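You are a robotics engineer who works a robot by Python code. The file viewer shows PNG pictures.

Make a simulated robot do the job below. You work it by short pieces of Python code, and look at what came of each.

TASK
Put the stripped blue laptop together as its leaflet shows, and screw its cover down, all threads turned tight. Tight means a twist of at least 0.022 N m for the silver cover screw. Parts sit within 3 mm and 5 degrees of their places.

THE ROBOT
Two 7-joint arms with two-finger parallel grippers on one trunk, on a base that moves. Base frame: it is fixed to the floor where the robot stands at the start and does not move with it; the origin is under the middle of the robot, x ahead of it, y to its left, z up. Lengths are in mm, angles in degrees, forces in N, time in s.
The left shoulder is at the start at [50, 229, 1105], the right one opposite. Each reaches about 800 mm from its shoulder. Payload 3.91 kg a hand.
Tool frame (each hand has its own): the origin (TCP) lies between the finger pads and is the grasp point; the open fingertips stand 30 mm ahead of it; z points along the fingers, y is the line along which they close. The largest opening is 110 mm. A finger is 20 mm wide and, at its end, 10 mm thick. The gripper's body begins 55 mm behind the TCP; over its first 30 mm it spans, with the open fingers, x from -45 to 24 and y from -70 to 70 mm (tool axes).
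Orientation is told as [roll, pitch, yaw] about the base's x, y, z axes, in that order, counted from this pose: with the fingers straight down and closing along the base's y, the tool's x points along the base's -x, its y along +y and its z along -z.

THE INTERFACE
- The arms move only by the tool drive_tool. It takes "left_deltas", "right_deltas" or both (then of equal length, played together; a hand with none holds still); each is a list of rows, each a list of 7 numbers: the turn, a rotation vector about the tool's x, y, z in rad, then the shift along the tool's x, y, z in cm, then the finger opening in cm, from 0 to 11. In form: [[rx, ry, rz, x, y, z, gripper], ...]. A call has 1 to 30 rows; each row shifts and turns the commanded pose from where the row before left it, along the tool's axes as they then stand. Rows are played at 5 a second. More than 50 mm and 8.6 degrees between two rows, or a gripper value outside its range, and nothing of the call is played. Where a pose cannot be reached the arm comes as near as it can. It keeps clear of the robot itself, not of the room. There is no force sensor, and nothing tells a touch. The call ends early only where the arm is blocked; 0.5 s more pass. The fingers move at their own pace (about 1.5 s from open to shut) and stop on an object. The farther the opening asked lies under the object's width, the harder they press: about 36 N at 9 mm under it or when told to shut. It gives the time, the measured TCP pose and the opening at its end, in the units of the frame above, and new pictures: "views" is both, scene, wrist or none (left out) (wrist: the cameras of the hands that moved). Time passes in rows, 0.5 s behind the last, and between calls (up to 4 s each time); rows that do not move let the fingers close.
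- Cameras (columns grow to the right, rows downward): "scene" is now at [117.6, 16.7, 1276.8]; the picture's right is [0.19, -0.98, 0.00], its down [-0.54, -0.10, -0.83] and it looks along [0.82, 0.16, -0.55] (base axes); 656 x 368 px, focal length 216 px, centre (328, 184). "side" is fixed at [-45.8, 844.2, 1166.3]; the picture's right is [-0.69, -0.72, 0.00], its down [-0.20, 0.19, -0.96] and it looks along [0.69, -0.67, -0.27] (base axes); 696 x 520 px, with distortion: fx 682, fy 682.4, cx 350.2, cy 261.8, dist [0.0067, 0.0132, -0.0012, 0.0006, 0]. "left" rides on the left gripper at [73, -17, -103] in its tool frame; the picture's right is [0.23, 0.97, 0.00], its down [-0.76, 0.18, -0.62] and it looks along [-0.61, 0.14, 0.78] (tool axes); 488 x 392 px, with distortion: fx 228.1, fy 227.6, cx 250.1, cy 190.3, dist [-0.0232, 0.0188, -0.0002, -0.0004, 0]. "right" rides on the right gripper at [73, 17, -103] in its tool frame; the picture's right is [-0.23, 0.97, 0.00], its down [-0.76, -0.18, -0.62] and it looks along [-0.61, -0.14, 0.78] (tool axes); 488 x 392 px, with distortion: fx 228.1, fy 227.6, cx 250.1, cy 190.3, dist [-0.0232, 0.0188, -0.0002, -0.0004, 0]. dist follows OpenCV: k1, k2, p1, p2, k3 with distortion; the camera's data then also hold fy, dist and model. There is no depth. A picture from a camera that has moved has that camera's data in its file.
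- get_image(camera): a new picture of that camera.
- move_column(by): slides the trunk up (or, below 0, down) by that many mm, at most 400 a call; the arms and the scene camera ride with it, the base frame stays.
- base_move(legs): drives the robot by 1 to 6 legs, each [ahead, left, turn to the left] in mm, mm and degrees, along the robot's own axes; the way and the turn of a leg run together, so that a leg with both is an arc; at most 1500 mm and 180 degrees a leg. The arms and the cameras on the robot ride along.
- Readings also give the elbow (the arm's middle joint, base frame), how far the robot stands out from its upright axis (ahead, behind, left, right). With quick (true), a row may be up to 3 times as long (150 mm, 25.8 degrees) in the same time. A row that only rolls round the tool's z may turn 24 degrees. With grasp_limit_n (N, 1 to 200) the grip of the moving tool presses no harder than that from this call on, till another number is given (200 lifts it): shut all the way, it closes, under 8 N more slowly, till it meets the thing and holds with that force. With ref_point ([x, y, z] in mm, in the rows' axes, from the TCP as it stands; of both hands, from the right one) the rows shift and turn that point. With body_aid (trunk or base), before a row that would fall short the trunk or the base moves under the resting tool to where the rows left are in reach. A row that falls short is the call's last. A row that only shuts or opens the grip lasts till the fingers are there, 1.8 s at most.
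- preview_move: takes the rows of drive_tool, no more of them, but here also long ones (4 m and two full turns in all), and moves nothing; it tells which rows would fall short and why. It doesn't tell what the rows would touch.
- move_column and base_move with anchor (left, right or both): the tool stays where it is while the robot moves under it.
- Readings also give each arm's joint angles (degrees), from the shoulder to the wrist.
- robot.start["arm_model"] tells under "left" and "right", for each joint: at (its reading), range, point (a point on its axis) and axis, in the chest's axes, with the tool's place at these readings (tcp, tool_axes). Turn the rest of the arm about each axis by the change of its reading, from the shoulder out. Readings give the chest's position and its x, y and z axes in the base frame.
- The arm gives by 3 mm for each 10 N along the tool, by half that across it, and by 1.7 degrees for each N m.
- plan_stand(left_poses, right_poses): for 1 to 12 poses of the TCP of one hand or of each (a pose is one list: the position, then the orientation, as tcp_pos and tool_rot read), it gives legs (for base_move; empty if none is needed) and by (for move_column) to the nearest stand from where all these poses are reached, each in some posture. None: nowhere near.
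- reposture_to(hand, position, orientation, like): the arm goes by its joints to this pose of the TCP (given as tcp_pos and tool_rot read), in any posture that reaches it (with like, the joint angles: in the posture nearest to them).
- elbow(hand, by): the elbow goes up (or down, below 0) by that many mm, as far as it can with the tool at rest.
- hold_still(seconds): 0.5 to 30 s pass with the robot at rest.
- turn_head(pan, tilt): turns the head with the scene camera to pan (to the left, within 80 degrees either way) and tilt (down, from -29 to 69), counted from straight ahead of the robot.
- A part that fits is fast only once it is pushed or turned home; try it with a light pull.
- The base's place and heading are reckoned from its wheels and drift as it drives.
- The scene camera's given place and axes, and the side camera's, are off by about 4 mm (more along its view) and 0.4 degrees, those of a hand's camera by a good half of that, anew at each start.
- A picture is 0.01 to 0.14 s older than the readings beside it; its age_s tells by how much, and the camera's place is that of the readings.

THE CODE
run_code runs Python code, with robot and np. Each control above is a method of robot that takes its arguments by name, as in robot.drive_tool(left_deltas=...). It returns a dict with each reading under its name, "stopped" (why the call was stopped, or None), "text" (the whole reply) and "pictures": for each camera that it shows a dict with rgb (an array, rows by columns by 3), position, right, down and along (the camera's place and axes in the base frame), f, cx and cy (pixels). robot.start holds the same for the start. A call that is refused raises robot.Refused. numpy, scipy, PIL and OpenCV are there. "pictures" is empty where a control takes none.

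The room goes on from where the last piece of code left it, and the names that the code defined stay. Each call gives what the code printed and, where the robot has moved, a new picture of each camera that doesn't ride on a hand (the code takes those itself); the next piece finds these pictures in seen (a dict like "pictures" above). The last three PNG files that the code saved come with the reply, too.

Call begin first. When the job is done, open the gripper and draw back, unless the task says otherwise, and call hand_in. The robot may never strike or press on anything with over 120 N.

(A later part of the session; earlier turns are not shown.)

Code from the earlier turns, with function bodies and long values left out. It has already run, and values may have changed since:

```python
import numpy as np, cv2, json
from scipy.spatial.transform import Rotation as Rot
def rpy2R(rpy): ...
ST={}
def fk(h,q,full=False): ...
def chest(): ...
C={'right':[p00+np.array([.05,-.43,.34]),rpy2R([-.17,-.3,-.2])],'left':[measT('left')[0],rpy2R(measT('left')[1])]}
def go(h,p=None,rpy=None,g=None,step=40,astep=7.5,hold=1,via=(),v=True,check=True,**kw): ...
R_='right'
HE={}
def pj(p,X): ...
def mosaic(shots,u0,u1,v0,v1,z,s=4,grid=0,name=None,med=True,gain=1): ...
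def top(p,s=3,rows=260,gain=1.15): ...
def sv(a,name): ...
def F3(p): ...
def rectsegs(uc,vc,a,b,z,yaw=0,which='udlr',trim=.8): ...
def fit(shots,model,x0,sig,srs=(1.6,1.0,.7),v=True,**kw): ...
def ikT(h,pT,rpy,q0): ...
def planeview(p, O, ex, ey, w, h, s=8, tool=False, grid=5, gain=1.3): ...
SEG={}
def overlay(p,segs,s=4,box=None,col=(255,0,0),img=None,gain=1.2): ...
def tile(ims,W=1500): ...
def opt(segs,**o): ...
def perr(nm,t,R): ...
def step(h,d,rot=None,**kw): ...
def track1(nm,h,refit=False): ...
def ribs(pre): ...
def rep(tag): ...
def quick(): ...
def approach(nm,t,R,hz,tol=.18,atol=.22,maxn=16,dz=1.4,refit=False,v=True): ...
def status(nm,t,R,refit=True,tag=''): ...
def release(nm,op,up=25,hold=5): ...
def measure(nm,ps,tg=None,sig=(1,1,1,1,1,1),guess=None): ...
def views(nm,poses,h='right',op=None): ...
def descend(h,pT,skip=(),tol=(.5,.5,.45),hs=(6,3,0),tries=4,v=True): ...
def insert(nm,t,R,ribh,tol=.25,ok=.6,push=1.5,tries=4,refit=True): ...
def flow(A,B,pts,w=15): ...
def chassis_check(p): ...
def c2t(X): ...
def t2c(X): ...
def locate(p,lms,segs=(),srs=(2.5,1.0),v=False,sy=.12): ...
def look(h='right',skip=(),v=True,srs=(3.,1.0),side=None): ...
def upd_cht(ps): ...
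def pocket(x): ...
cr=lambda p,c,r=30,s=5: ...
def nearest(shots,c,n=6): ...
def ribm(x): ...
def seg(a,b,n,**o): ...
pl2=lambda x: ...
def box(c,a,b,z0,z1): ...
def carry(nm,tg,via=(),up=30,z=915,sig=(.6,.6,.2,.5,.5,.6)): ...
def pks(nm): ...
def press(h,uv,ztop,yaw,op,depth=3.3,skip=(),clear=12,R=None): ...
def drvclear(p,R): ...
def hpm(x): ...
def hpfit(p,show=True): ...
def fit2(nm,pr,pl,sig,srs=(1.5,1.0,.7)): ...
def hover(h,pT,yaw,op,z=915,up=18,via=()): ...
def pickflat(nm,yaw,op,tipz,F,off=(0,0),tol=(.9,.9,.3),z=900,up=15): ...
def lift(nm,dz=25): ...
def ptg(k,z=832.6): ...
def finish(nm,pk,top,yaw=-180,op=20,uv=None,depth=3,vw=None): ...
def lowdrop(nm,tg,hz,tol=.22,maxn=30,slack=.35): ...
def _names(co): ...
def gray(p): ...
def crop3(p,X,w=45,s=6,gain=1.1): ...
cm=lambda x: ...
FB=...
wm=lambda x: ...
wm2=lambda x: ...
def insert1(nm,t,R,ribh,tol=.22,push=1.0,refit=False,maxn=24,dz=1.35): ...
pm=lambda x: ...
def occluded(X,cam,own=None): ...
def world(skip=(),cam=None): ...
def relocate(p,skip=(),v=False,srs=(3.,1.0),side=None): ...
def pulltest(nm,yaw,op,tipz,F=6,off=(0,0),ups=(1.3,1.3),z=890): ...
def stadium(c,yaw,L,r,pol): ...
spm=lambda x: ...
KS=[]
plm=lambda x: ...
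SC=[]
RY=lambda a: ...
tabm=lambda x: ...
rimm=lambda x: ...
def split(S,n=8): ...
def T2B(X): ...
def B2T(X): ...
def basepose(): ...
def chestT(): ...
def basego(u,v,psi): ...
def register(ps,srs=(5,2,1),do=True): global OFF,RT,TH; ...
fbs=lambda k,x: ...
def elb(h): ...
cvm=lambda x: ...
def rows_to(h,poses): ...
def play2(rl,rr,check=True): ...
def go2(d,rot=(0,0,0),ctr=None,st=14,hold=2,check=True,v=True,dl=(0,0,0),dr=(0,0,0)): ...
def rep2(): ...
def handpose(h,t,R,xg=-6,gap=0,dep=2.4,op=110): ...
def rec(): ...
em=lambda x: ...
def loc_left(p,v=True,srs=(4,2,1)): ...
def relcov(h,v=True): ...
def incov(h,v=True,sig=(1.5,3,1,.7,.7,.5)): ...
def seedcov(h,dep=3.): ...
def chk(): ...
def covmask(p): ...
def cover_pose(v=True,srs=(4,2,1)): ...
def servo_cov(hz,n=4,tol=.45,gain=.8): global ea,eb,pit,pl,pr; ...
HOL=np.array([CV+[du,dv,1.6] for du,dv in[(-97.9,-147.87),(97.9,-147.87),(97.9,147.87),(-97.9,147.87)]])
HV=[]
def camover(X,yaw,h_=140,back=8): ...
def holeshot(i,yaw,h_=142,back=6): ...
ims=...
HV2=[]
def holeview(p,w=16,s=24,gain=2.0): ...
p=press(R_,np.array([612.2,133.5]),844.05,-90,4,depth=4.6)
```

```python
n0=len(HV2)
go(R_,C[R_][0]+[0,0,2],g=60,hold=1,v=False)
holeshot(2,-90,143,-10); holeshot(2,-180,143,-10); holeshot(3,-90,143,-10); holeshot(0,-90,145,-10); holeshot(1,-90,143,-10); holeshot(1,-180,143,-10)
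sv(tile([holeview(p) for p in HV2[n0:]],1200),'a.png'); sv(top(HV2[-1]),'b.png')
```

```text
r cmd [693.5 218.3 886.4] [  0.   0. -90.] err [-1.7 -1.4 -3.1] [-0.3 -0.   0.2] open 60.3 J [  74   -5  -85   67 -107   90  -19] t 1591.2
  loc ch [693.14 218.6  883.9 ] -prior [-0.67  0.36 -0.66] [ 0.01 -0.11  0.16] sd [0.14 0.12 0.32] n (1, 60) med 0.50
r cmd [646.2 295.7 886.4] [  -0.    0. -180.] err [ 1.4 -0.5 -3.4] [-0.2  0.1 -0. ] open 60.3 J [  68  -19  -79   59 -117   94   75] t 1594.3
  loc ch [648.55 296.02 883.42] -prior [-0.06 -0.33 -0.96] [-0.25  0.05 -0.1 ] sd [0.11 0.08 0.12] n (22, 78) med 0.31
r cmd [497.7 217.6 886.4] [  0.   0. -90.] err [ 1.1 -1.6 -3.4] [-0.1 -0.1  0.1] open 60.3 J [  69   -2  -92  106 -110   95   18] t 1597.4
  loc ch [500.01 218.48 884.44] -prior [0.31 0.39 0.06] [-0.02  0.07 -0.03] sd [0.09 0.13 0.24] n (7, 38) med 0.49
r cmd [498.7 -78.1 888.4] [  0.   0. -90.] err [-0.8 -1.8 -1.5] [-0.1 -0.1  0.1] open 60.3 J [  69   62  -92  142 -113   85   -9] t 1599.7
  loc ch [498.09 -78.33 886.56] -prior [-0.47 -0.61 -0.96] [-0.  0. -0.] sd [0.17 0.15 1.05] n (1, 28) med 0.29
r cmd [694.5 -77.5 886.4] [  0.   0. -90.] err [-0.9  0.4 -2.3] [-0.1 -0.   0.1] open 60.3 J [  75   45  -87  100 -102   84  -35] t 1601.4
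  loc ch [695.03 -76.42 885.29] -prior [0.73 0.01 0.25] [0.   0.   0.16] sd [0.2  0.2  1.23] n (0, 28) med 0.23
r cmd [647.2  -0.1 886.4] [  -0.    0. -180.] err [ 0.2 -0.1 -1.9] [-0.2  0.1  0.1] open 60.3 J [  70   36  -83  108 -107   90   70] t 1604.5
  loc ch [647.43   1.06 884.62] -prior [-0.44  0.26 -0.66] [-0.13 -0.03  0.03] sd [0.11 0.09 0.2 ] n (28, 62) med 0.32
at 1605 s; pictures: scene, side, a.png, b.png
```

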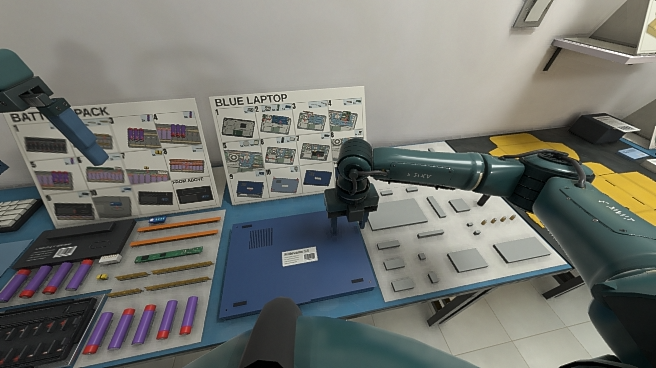

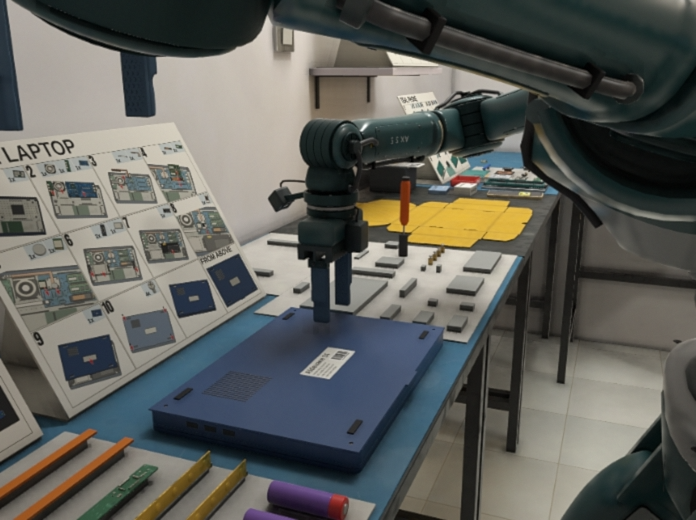

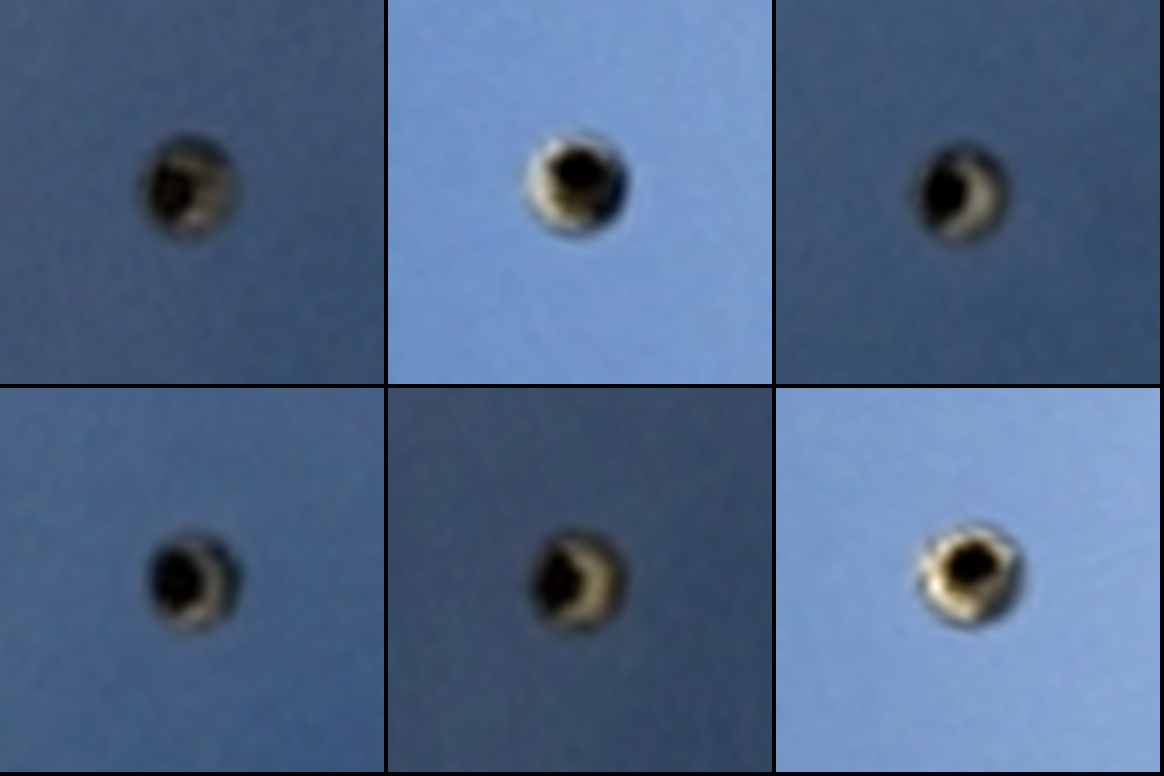

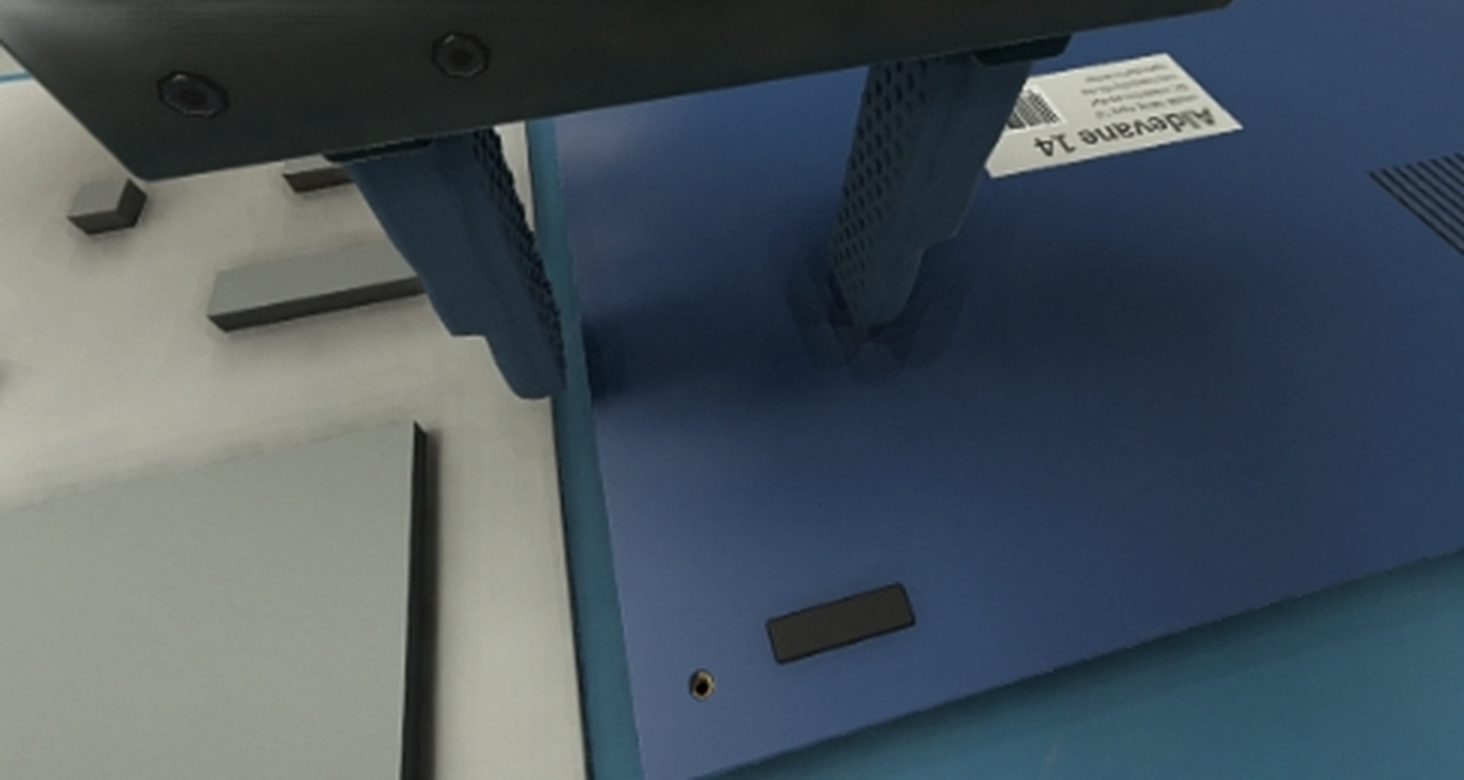

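```python
def Rtilt(yaw,th): return rpy2R([0,0,yaw])@Rot.from_euler('y',-th,degrees=True).as_matrix()
def tiltpose(X,yaw,th,view,dist,h=R_):
    R=Rtilt(yaw,th); d=rpy2R([0,0,yaw])@np.array([-np.sin(np.radians(view)),0,np.cos(np.radians(view))])
    cam=np.array(X)-d*dist; return cam-R@HE[h][0],R
def lowest(P,R,h=R_,op=20):
    s=1 if h==R_ else -1; out={}
    for n,(lo,hi) in dict(fing=((-10,-op/2-10,-58),(10,op/2+10,30.2)),body=((-32,-58,-112),(26,58,-50)),cam=((30,-8*s,-150),(105,42*s,-90))).items():
        c=np.array([[x,y,z] for x in (lo[0],hi[0]) for y in (lo[1],hi[1]) for z in (lo[2],hi[2])]); w=P+c@R.T; out[n]=w[w[:,2].argmin()].round(0)
    return out
X=np.array([612.8,-375.8,837.])
for th,view,dist in [(30,38,118),(35,45,120),(40,52,120),(40,62,150)]:
    P,R=tiltpose(X,-90,th,view,dist); print(th,view,dist,P.round(0),R[:,2].round(2),lowest(P,R),round(drvclear(P,R)),ikT(R_,P,R,ST['right_joint angles'])[0].round(0),round(ikT(R_,P,R,ST['right_joint angles'])[1],2))
print(FB)
```

```text
30 38 118 [ 598. -416.  879.] [ 0.   -0.5  -0.87] {'fing': array([ 578., -423.,  848.]), 'body': array([ 540., -369.,  909.]), 'cam': array([ 590., -280.,  904.])} 13 [  70.   84.  -91.  105. -126.   83.  -60.] 0.0
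35 45 120 [ 598. -408.  881.] [ 0.   -0.57 -0.82] {'fing': array([ 578., -417.,  850.]), 'body': array([ 540., -358.,  907.]), 'cam': array([ 590., -270.,  894.])} 16 [  79.   82. -103.  108. -130.   87.  -55.] 0.0
40 52 120 [ 598. -401.  880.] [ 0.   -0.64 -0.77] {'fing': array([ 578., -413.,  851.]), 'body': array([ 540., -349.,  902.]), 'cam': array([ 590., -263.,  882.])} 23 [  83.   79. -110.  109. -133.   90.  -50.] 0.01
40 62 150 [ 598. -363.  877.] [ 0.   -0.64 -0.77] {'fing': array([ 578., -375.,  847.]), 'body': array([ 540., -311.,  898.]), 'cam': array([ 590., -225.,  878.])} 31 [  93.   74. -122.  112. -130.   91.  -42.] 0.0
{'coin': array([ 552.38, -162.88,    6.52,    6.49,  831.87,   -0.1 ]), 'wifi': array([ 500.45, -162.95,    9.78,    7.19,  831.95,   -0.17]), 'rib': array([ 606.  , -214.91,    4.37,   34.9 ,  835.12,    0.08]), 'ssd': array([596.42, -94.75,   7.15,  28.02, 831.9 ,   0.11]), 'r1': array([546.39, -88.78,   9.8 ,  22.42, 831.95,   0.19]), 'r2': array([498.29, -88.77,   9.86,  22.46, 831.91,   0.19]), 'mb': array([ 686.35, -148.6 ,   42.  ,   80.17,  831.59,    0.03]), 'hd': array([ 524.24, -264.73,   23.08,   37.97,  831.43,    0.16]), 'fan': array([ 680.7 , -348.83,   21.11,   20.97,  831.69,    0.13]), 'io': array([ 690.2 , -278.8 ,   39.5 ,    9.08,  831.56,    0.16])}
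at 1605 s; pictures: none, as the robot has not moved
```

```python
def armpts(h,qq):
    c,Cc=chest(); return np.array([B2T(c+Cc@a) for a in fk(h,qq,True)[2]])
P,R=tiltpose(X,-90,40,52,120); print(armpts(R_,ikT(R_,P,R,ST['right_joint angles'])[0])[3:].round(0))
go(R_,[595,-250,900],[0,0,-90],g=24,hold=3); pa=look(R_)
go(R_,[595,-380,892],[0,0,-90],hold=3); pb=look(R_)
CL=[]
for th,view,dist in [(40,62,150),(40,52,118),(30,38,114)]:
    P,R=tiltpose(X,-90,th,view,dist); go(R_,P,R,hold=3,step=20,astep=5); CL.append(look(R_))
sv(tile([crop3(p,X,w=30,s=8) for p in CL]),'a.png'); sv(top(CL[1]),'b.png'); sv(top(pb),'c.png')
```

```text
[[ 357. -408. 1153.]
 [ 441. -378. 1110.]
 [ 598. -279. 1026.]
 [ 598. -315.  984.]]
r cmd [ 595. -250.  900.] [  0.   0. -90.] err [ 0.9  0.2 -0.2] [-0.1  0.3  0.1] open 24.2 J [ 71  81 -84 117 -99  80 -53] t 1607.6
  loc mat [ 596.12 -249.17  898.26] -prior [ 0.58  0.7  -1.62] [-0.06 -0.03  0.08] sd [0.1  0.13 0.11] n (1, 112) med 0.40
r cmd [ 595. -380.  892.] [  0.   0. -90.] err [ 2.7 -3.6 -1.9] [-0.1  0.2  0.1] open 24.2 J [ 67  88 -83  99 -93  75 -79] t 1609.1
  loc mat [ 597.3  -381.68  889.64] -prior [ 0.66  0.5  -1.22] [0.   0.03 0.04] sd [0.18 0.13 0.21] n (0, 32) med 0.18
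r cmd [ 597.8 -363.5  876.9] [  0. -40. -90.] err [ 0.3 -0.3 -2.4] [-0.4  -0.23  0.29] open 24.2 J [  65   76  -91  112 -136   97  -47] t 1611.4
  loc mat [ 598.28 -363.57  874.77] -prior [ 0.31  0.05 -0.68] [-0.04 -0.05 -0.05] sd [0.16 0.23 0.18] n (0, 30) med 0.12
r cmd [ 597.8 -402.9  879.1] [  0. -40. -90.] err [ 2.2 -1.2 -3.1] [-0.4  -0.23  0.29] open 24.2 J [  65   80  -90  108 -137   91  -53] t 1612.5
  loc mat [ 598.55 -403.74  877.01] -prior [-0.54 -0.09 -0.23] [-0.  0.  0.] sd [0.65 1.06 0.93] n (0, 5) med 0.09
r cmd [ 597.8 -418.6  875.9] [ -0. -30. -90.] err [ 1.9 -1.4 -1.1] [-0.1  -0.26  0.05] open 24.2 J [  65   84  -88  104 -127   82  -61] t 1613.6
  loc mat [ 598.91 -419.41  875.24] -prior [0. 0. 0.] [0. 0. 0.] sd [1.5 1.5 1.5] n (0, 0) med 9.00
at 1614 s; pictures: scene, side, a.png, b.png, c.png
```

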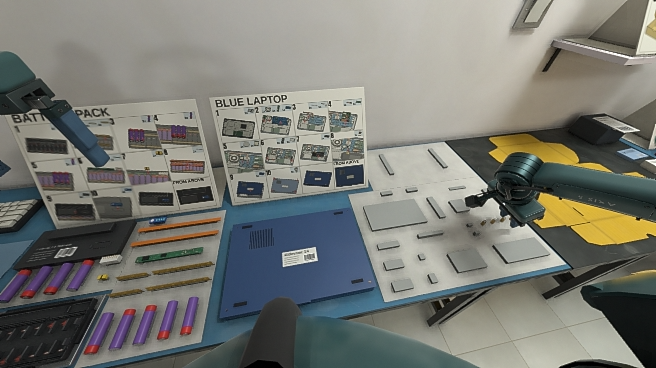

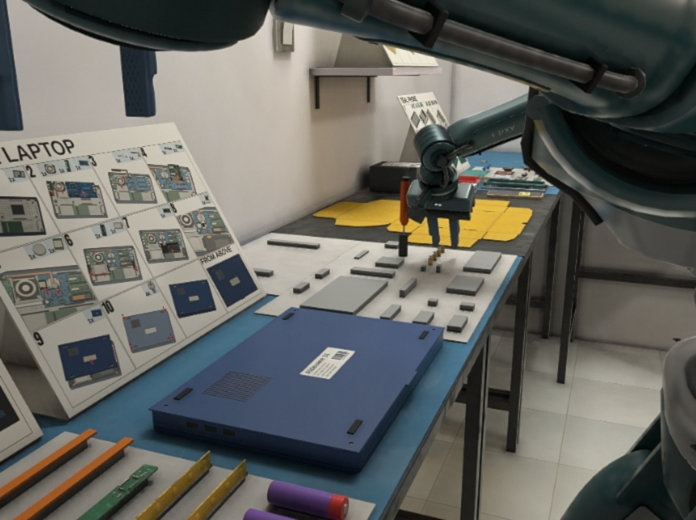

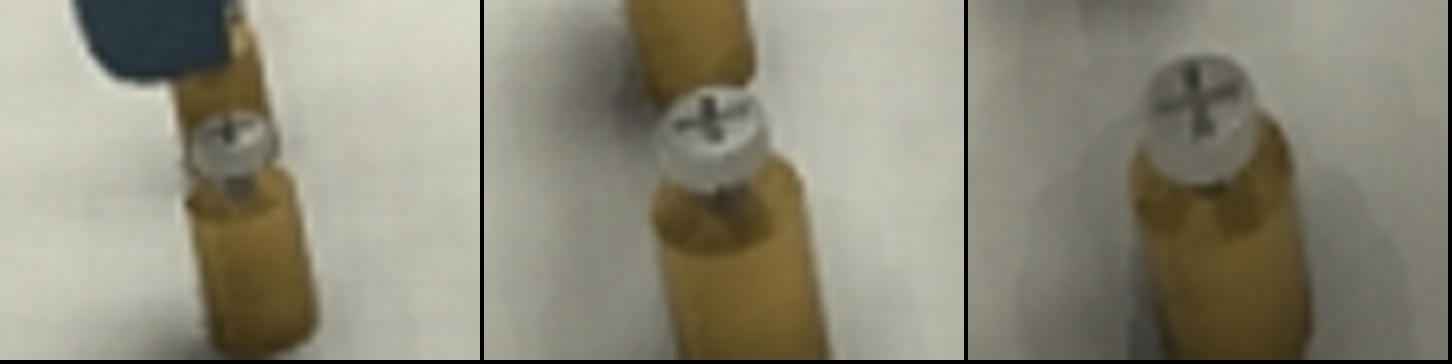

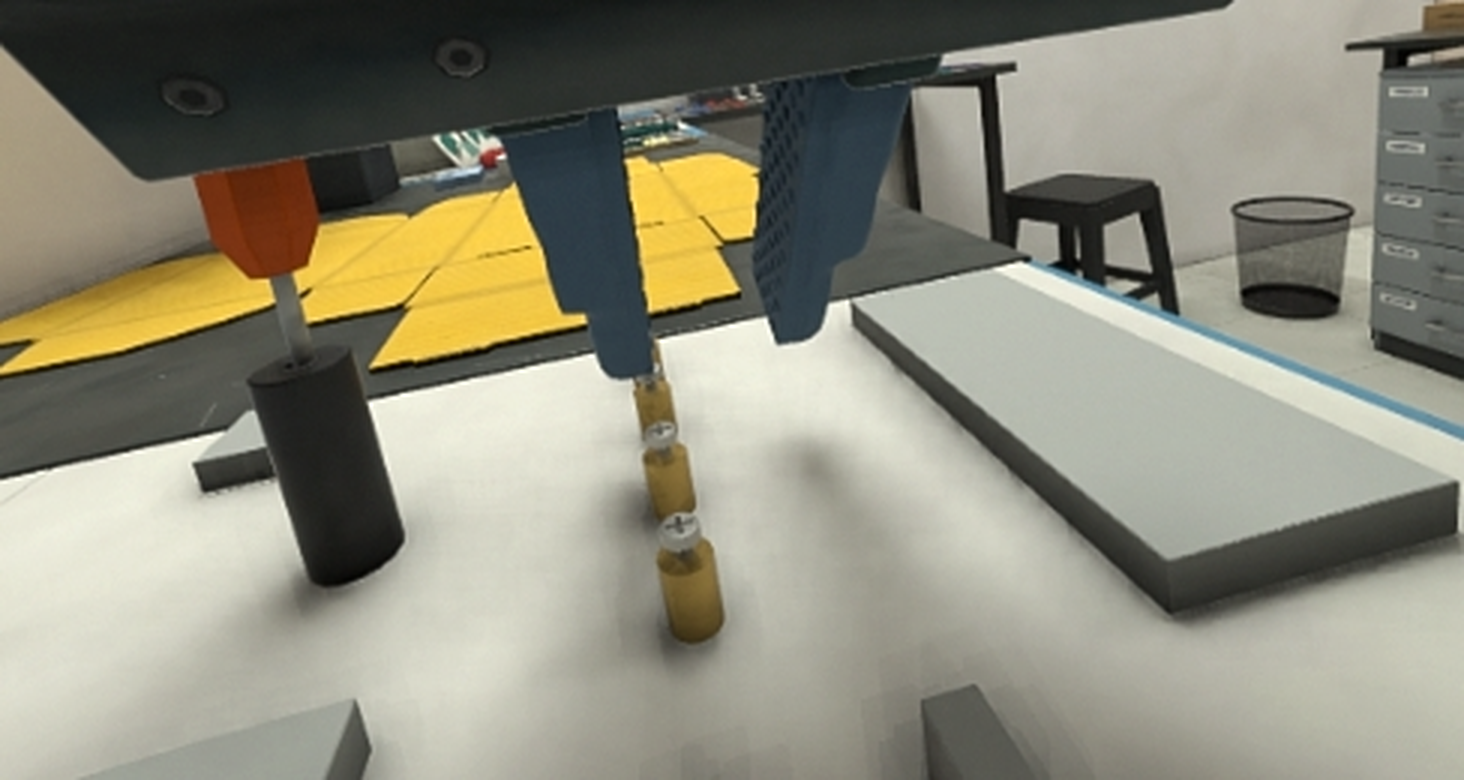

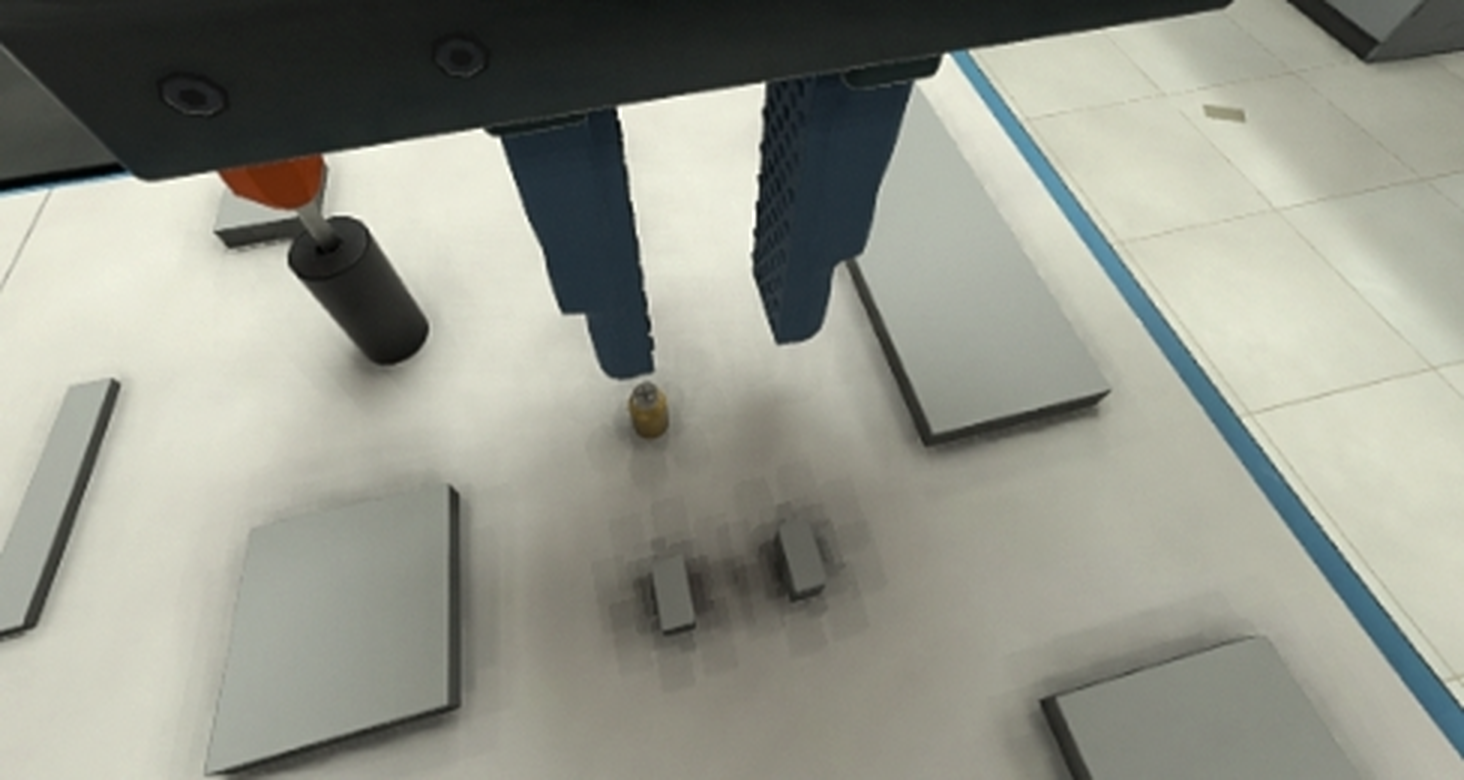

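```python
MP=[pb,CL[0]]
go(R_,[595,-385,895],[0,0,-90],hold=1,step=20,astep=6,v=False)
for P,yaw in [([590,-350,895],-90),([560,-330,890],-120),([570,-330,900],-150),([570,-340,890],-60),([580,-340,890],-30)]:
    try:
        go(R_,P,[0,0,yaw],hold=3,v=False); MP.append(look(R_))
    except Exception as e: print(P,yaw,str(e)[:200])
sv(tile([top(p,1.5) for p in MP]),'a.png')
```

```text
loc mat [ 588.78 -350.15  893.47] -prior [-1.3   0.05 -0.57] [ 0.   -0.01  0.01] sd [0.16 0.15 0.18] n (0, 37) med 0.22
  loc mat [ 559.88 -330.1   888.6 ] -prior [ 0.53  0.09 -0.26] [-0.01 -0.04  0.01] sd [0.15 0.16 0.19] n (1, 42) med 0.19
  loc mat [ 570.65 -330.91  898.18] -prior [-0.3  -0.32 -0.26] [ 0.   -0.03  0.07] sd [0.16 0.22 0.28] n (0, 58) med 0.21
  loc mat [ 569.74 -340.72  888.98] -prior [-0.55 -0.06 -0.18] [ 0.   -0.    0.02] sd [0.15 0.14 0.22] n (0, 55) med 0.21
  loc mat [ 579.73 -339.53  889.02] -prior [-0.31 -0.03 -0.44] [-0.03  0.02  0.11] sd [0.16 0.13 0.29] n (0, 62) med 0.26
at 1624 s; pictures: scene, side, a.png
```

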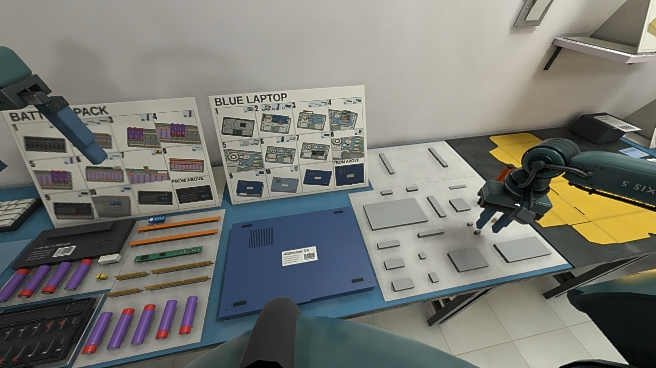

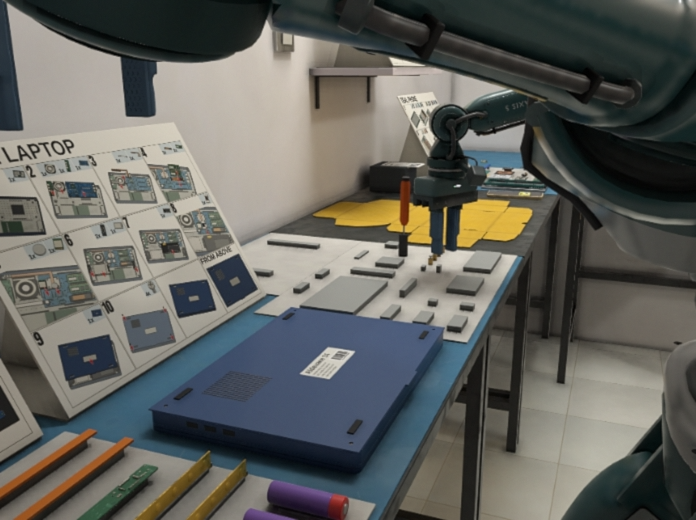

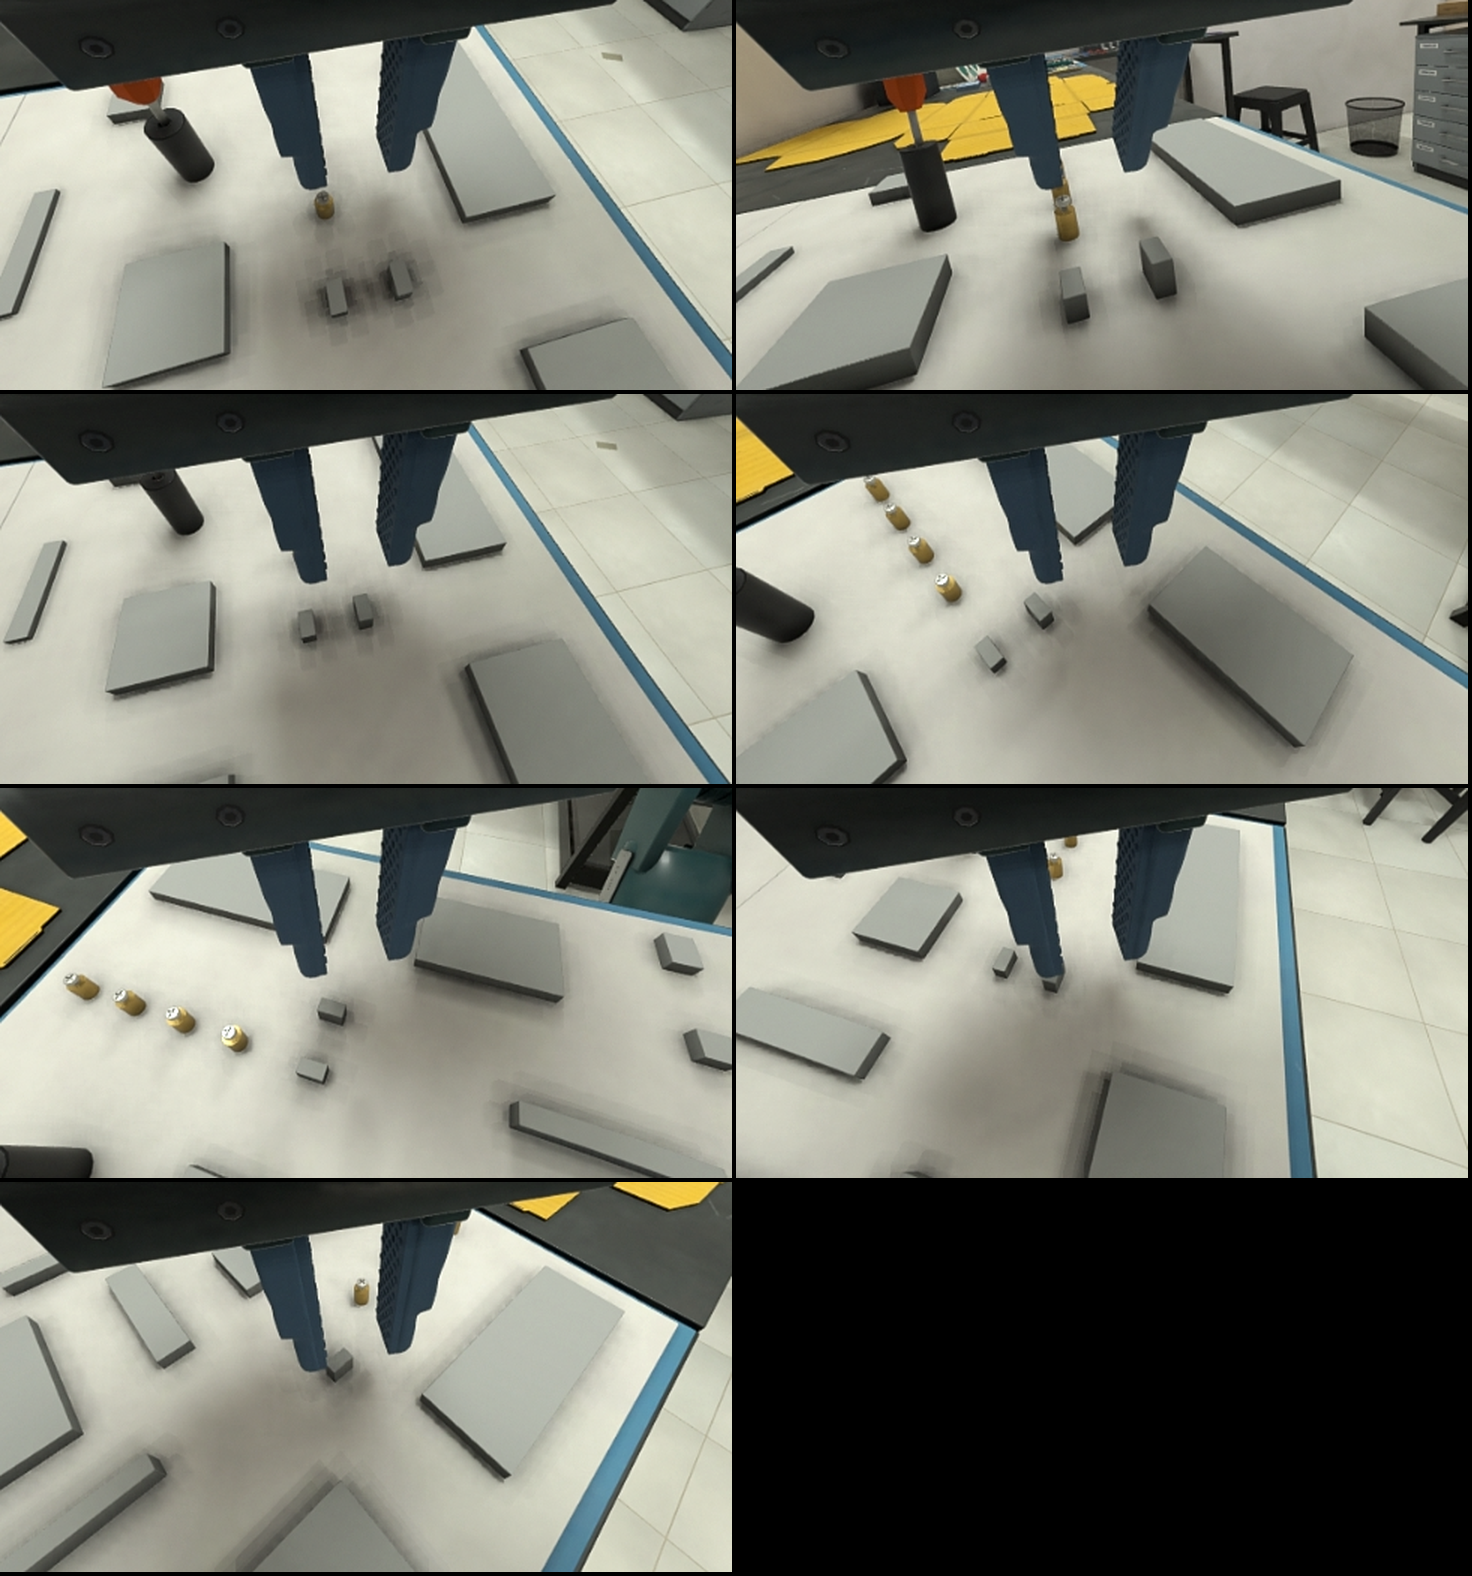

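```python
mosaic(MP,470,740,-520,-300,831.8,s=5,grid=10,name='a.png')
# vertical plane view through the screw row (plane facing +v)
ims=[planeview(p,[612.8+8,-375.8,844],[-1,0,0],[0,0,-1],16,24,s=30,grid=2,gain=1.2) for p in CL[:2]]
sv(tile(ims),'b.png'); print(HE)
```

```text
{'right': [array([  72.37,   15.03, -100.6 ]), array([[-0.23,  0.97, -0.  ],
       [-0.76, -0.18, -0.63],
       [-0.61, -0.14,  0.78]])], 'left': [array([ 69.73, -16.04, -99.37]), array([[ 0.22,  0.97,  0.  ],
       [-0.76,  0.18, -0.63],
       [-0.61,  0.14,  0.78]])]}
at 1624 s; pictures: a.png, b.png
```

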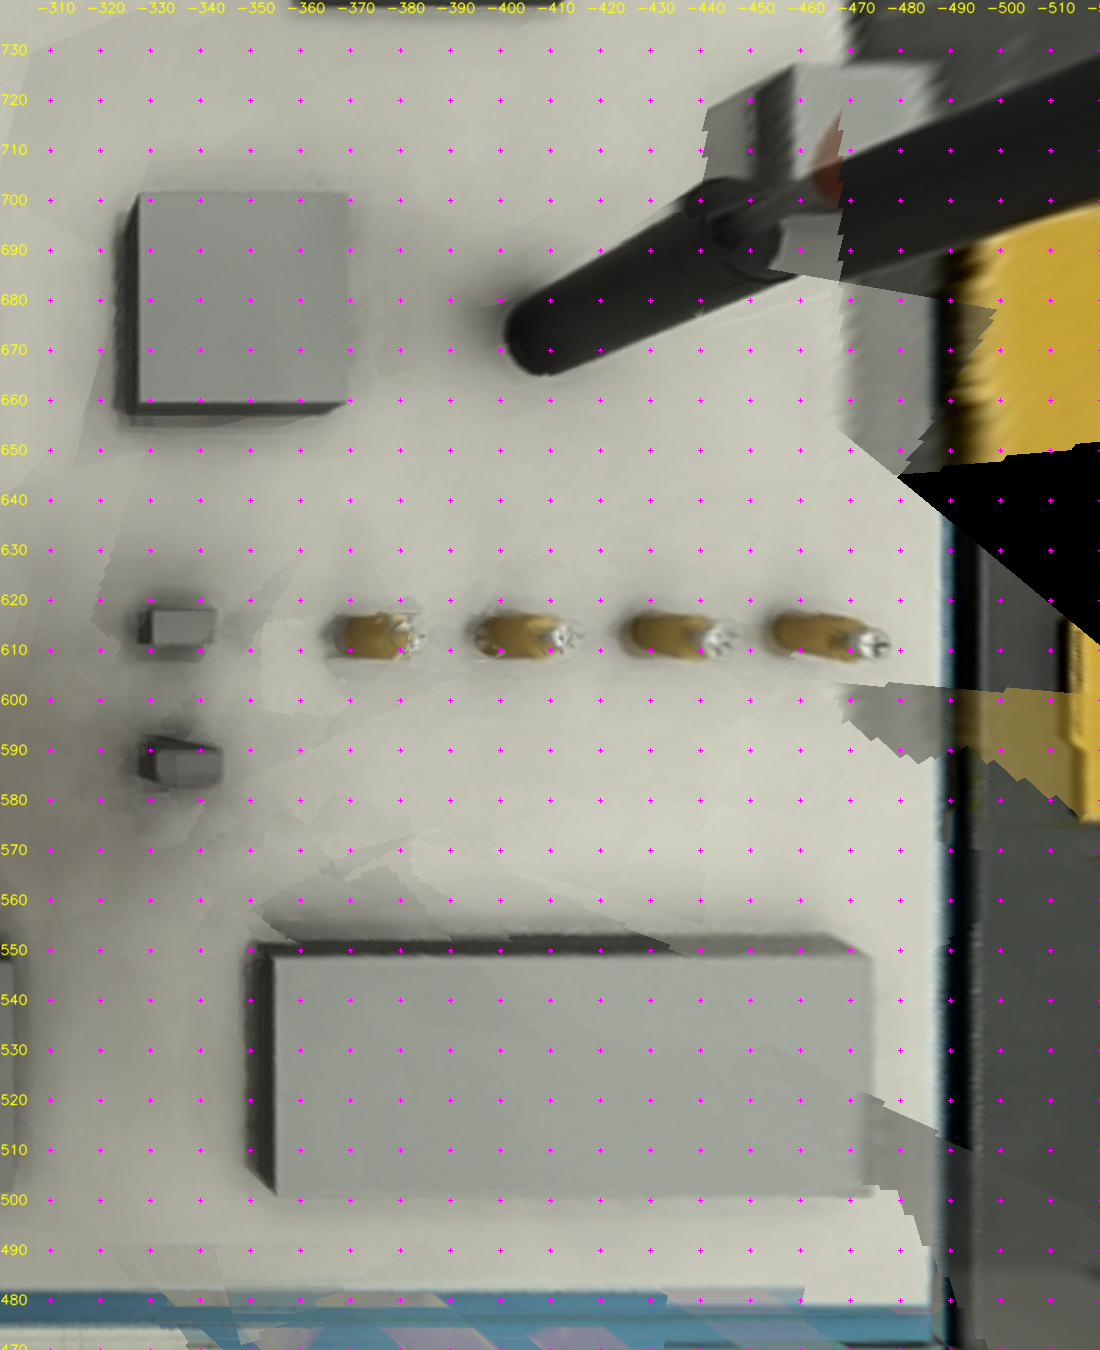

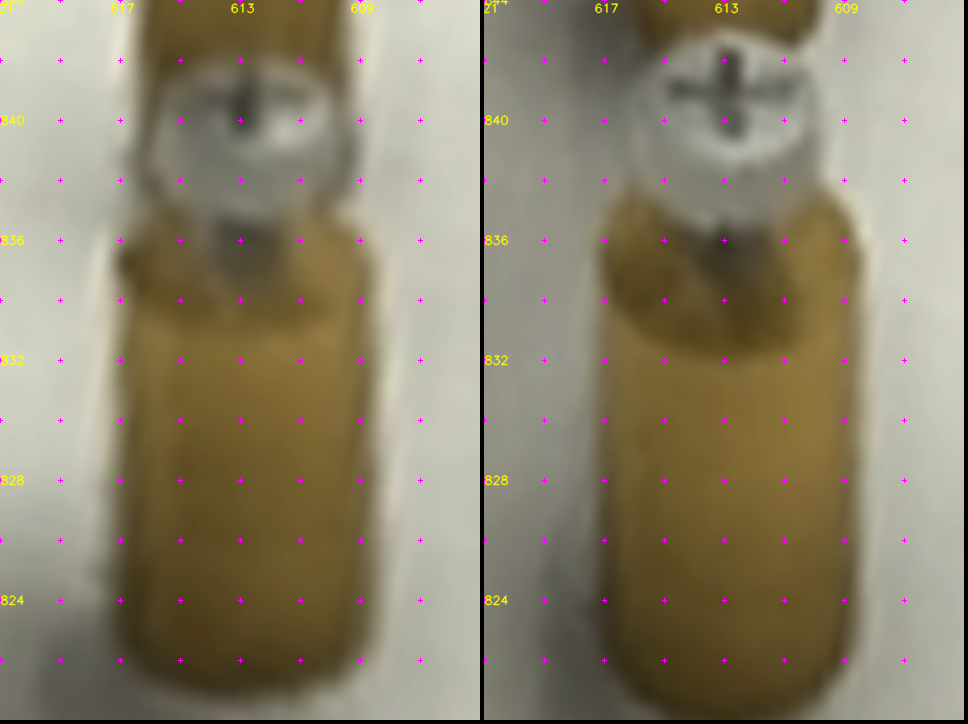

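```python
nb={}
nb['ba']=fit(MP,lambda x:opt(rectsegs(*x),occ=False),[525,-415,24,60,831.7,0],[1,1,1,1,.5,.3],v='ba')
nb['c1']=fit(MP,lambda x:opt(rectsegs(*x),occ=False),[614.5,-336.6,3.6,6.2,831.8,0],[1,1,.5,.5,1,.3],v='c1',sp=2.5)
nb['c2']=fit(MP,lambda x:opt(rectsegs(*x),occ=False),[587,-336.6,3.6,6.2,834,0],[1,1,.5,.5,1.5,.3],v='c2',sp=2.5)
for k,x_ in nb.items(): FB[k]=x_; SEG['foam']+=opt(rectsegs(*x_),occ=False)
ALL=MP+CL[1:]+[p for p in KS]
for p in MP+CL[1:]: relocate(p,v=True)
sv(tile([overlay(p,SEG['foam'][-12:],s=3) for p in MP[:4]]),'a.png')
ims=[]
for p in MP+CL[1:]:
    for sc in SC[:4]:
        X=np.array([sc[0],sc[1],840.7]); uv=pj(p,X)[0]
        if 10<uv[0]<478 and 10<uv[1]<270 and p['mask'][int(uv[1]),int(uv[0])]: ims.append(planeview(p,X+[6,6,0],[0,-1,0],[-1,0,0],12,12,s=18,grid=6,gain=1.1))
sv(tile(ims),'b.png')
```

```text
ba [ 524.22 -415.45   23.96   60.15  831.09    0.08] sd [0.03 0.06 0.02 0.05 0.05 0.03] n 311 med 0.09
c1 [ 614.57 -336.87    3.4     6.35  831.61    0.17] sd [0.04 0.08 0.04 0.06 0.14 0.33] n 70 med 0.12
c2 [ 587.01 -336.95    3.45    6.37  835.23    0.11] sd [0.04 0.08 0.04 0.06 0.12 0.3 ] n 67 med 0.09
  loc mat [ 597.23 -381.73  889.68] -prior [ 0.59  0.45 -1.18] [0.02 0.   0.06] sd [0.12 0.11 0.12] n (0, 75) med 0.19
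  loc mat [ 598.28 -363.54  874.76] -prior [ 0.31  0.08 -0.69] [-0.08 -0.06 -0.08] sd [0.1  0.14 0.07] n (0, 86) med 0.15
  loc mat [ 588.68 -350.13  893.44] -prior [-1.4   0.07 -0.6 ] [ 0.01 -0.05  0.  ] sd [0.13 0.12 0.12] n (0, 68) med 0.18
  loc mat [ 559.94 -330.27  888.73] -prior [ 0.59 -0.08 -0.13] [ 0.03 -0.03 -0.03] sd [0.13 0.14 0.14] n (0, 61) med 0.30
  loc mat [ 570.7  -330.73  898.23] -prior [-0.25 -0.14 -0.21] [-0.06 -0.    0.1 ] sd [0.11 0.15 0.17] n (0, 93) med 0.21
  loc mat [ 569.71 -340.68  889.02] -prior [-0.59 -0.02 -0.14] [-0.01  0.    0.  ] sd [0.13 0.1  0.13] n (0, 75) med 0.22
  loc mat [ 579.77 -339.54  889.07] -prior [-0.28 -0.04 -0.39] [-0.02  0.06  0.11] sd [0.1  0.09 0.11] n (0, 119) med 0.44
  loc mat [ 598.45 -403.91  876.73] -prior [-0.64 -0.26 -0.51] [-0.01 -0.03 -0.09] sd [0.15 0.22 0.17] n (0, 62) med 0.10
  loc mat [ 598.93 -419.72  874.04] -prior [ 0.02 -0.3  -1.2 ] [-0.03 -0.04  0.01] sd [0.19 0.22 0.27] n (0, 50) med 0.12
at 1624 s; pictures: a.png, b.png
```

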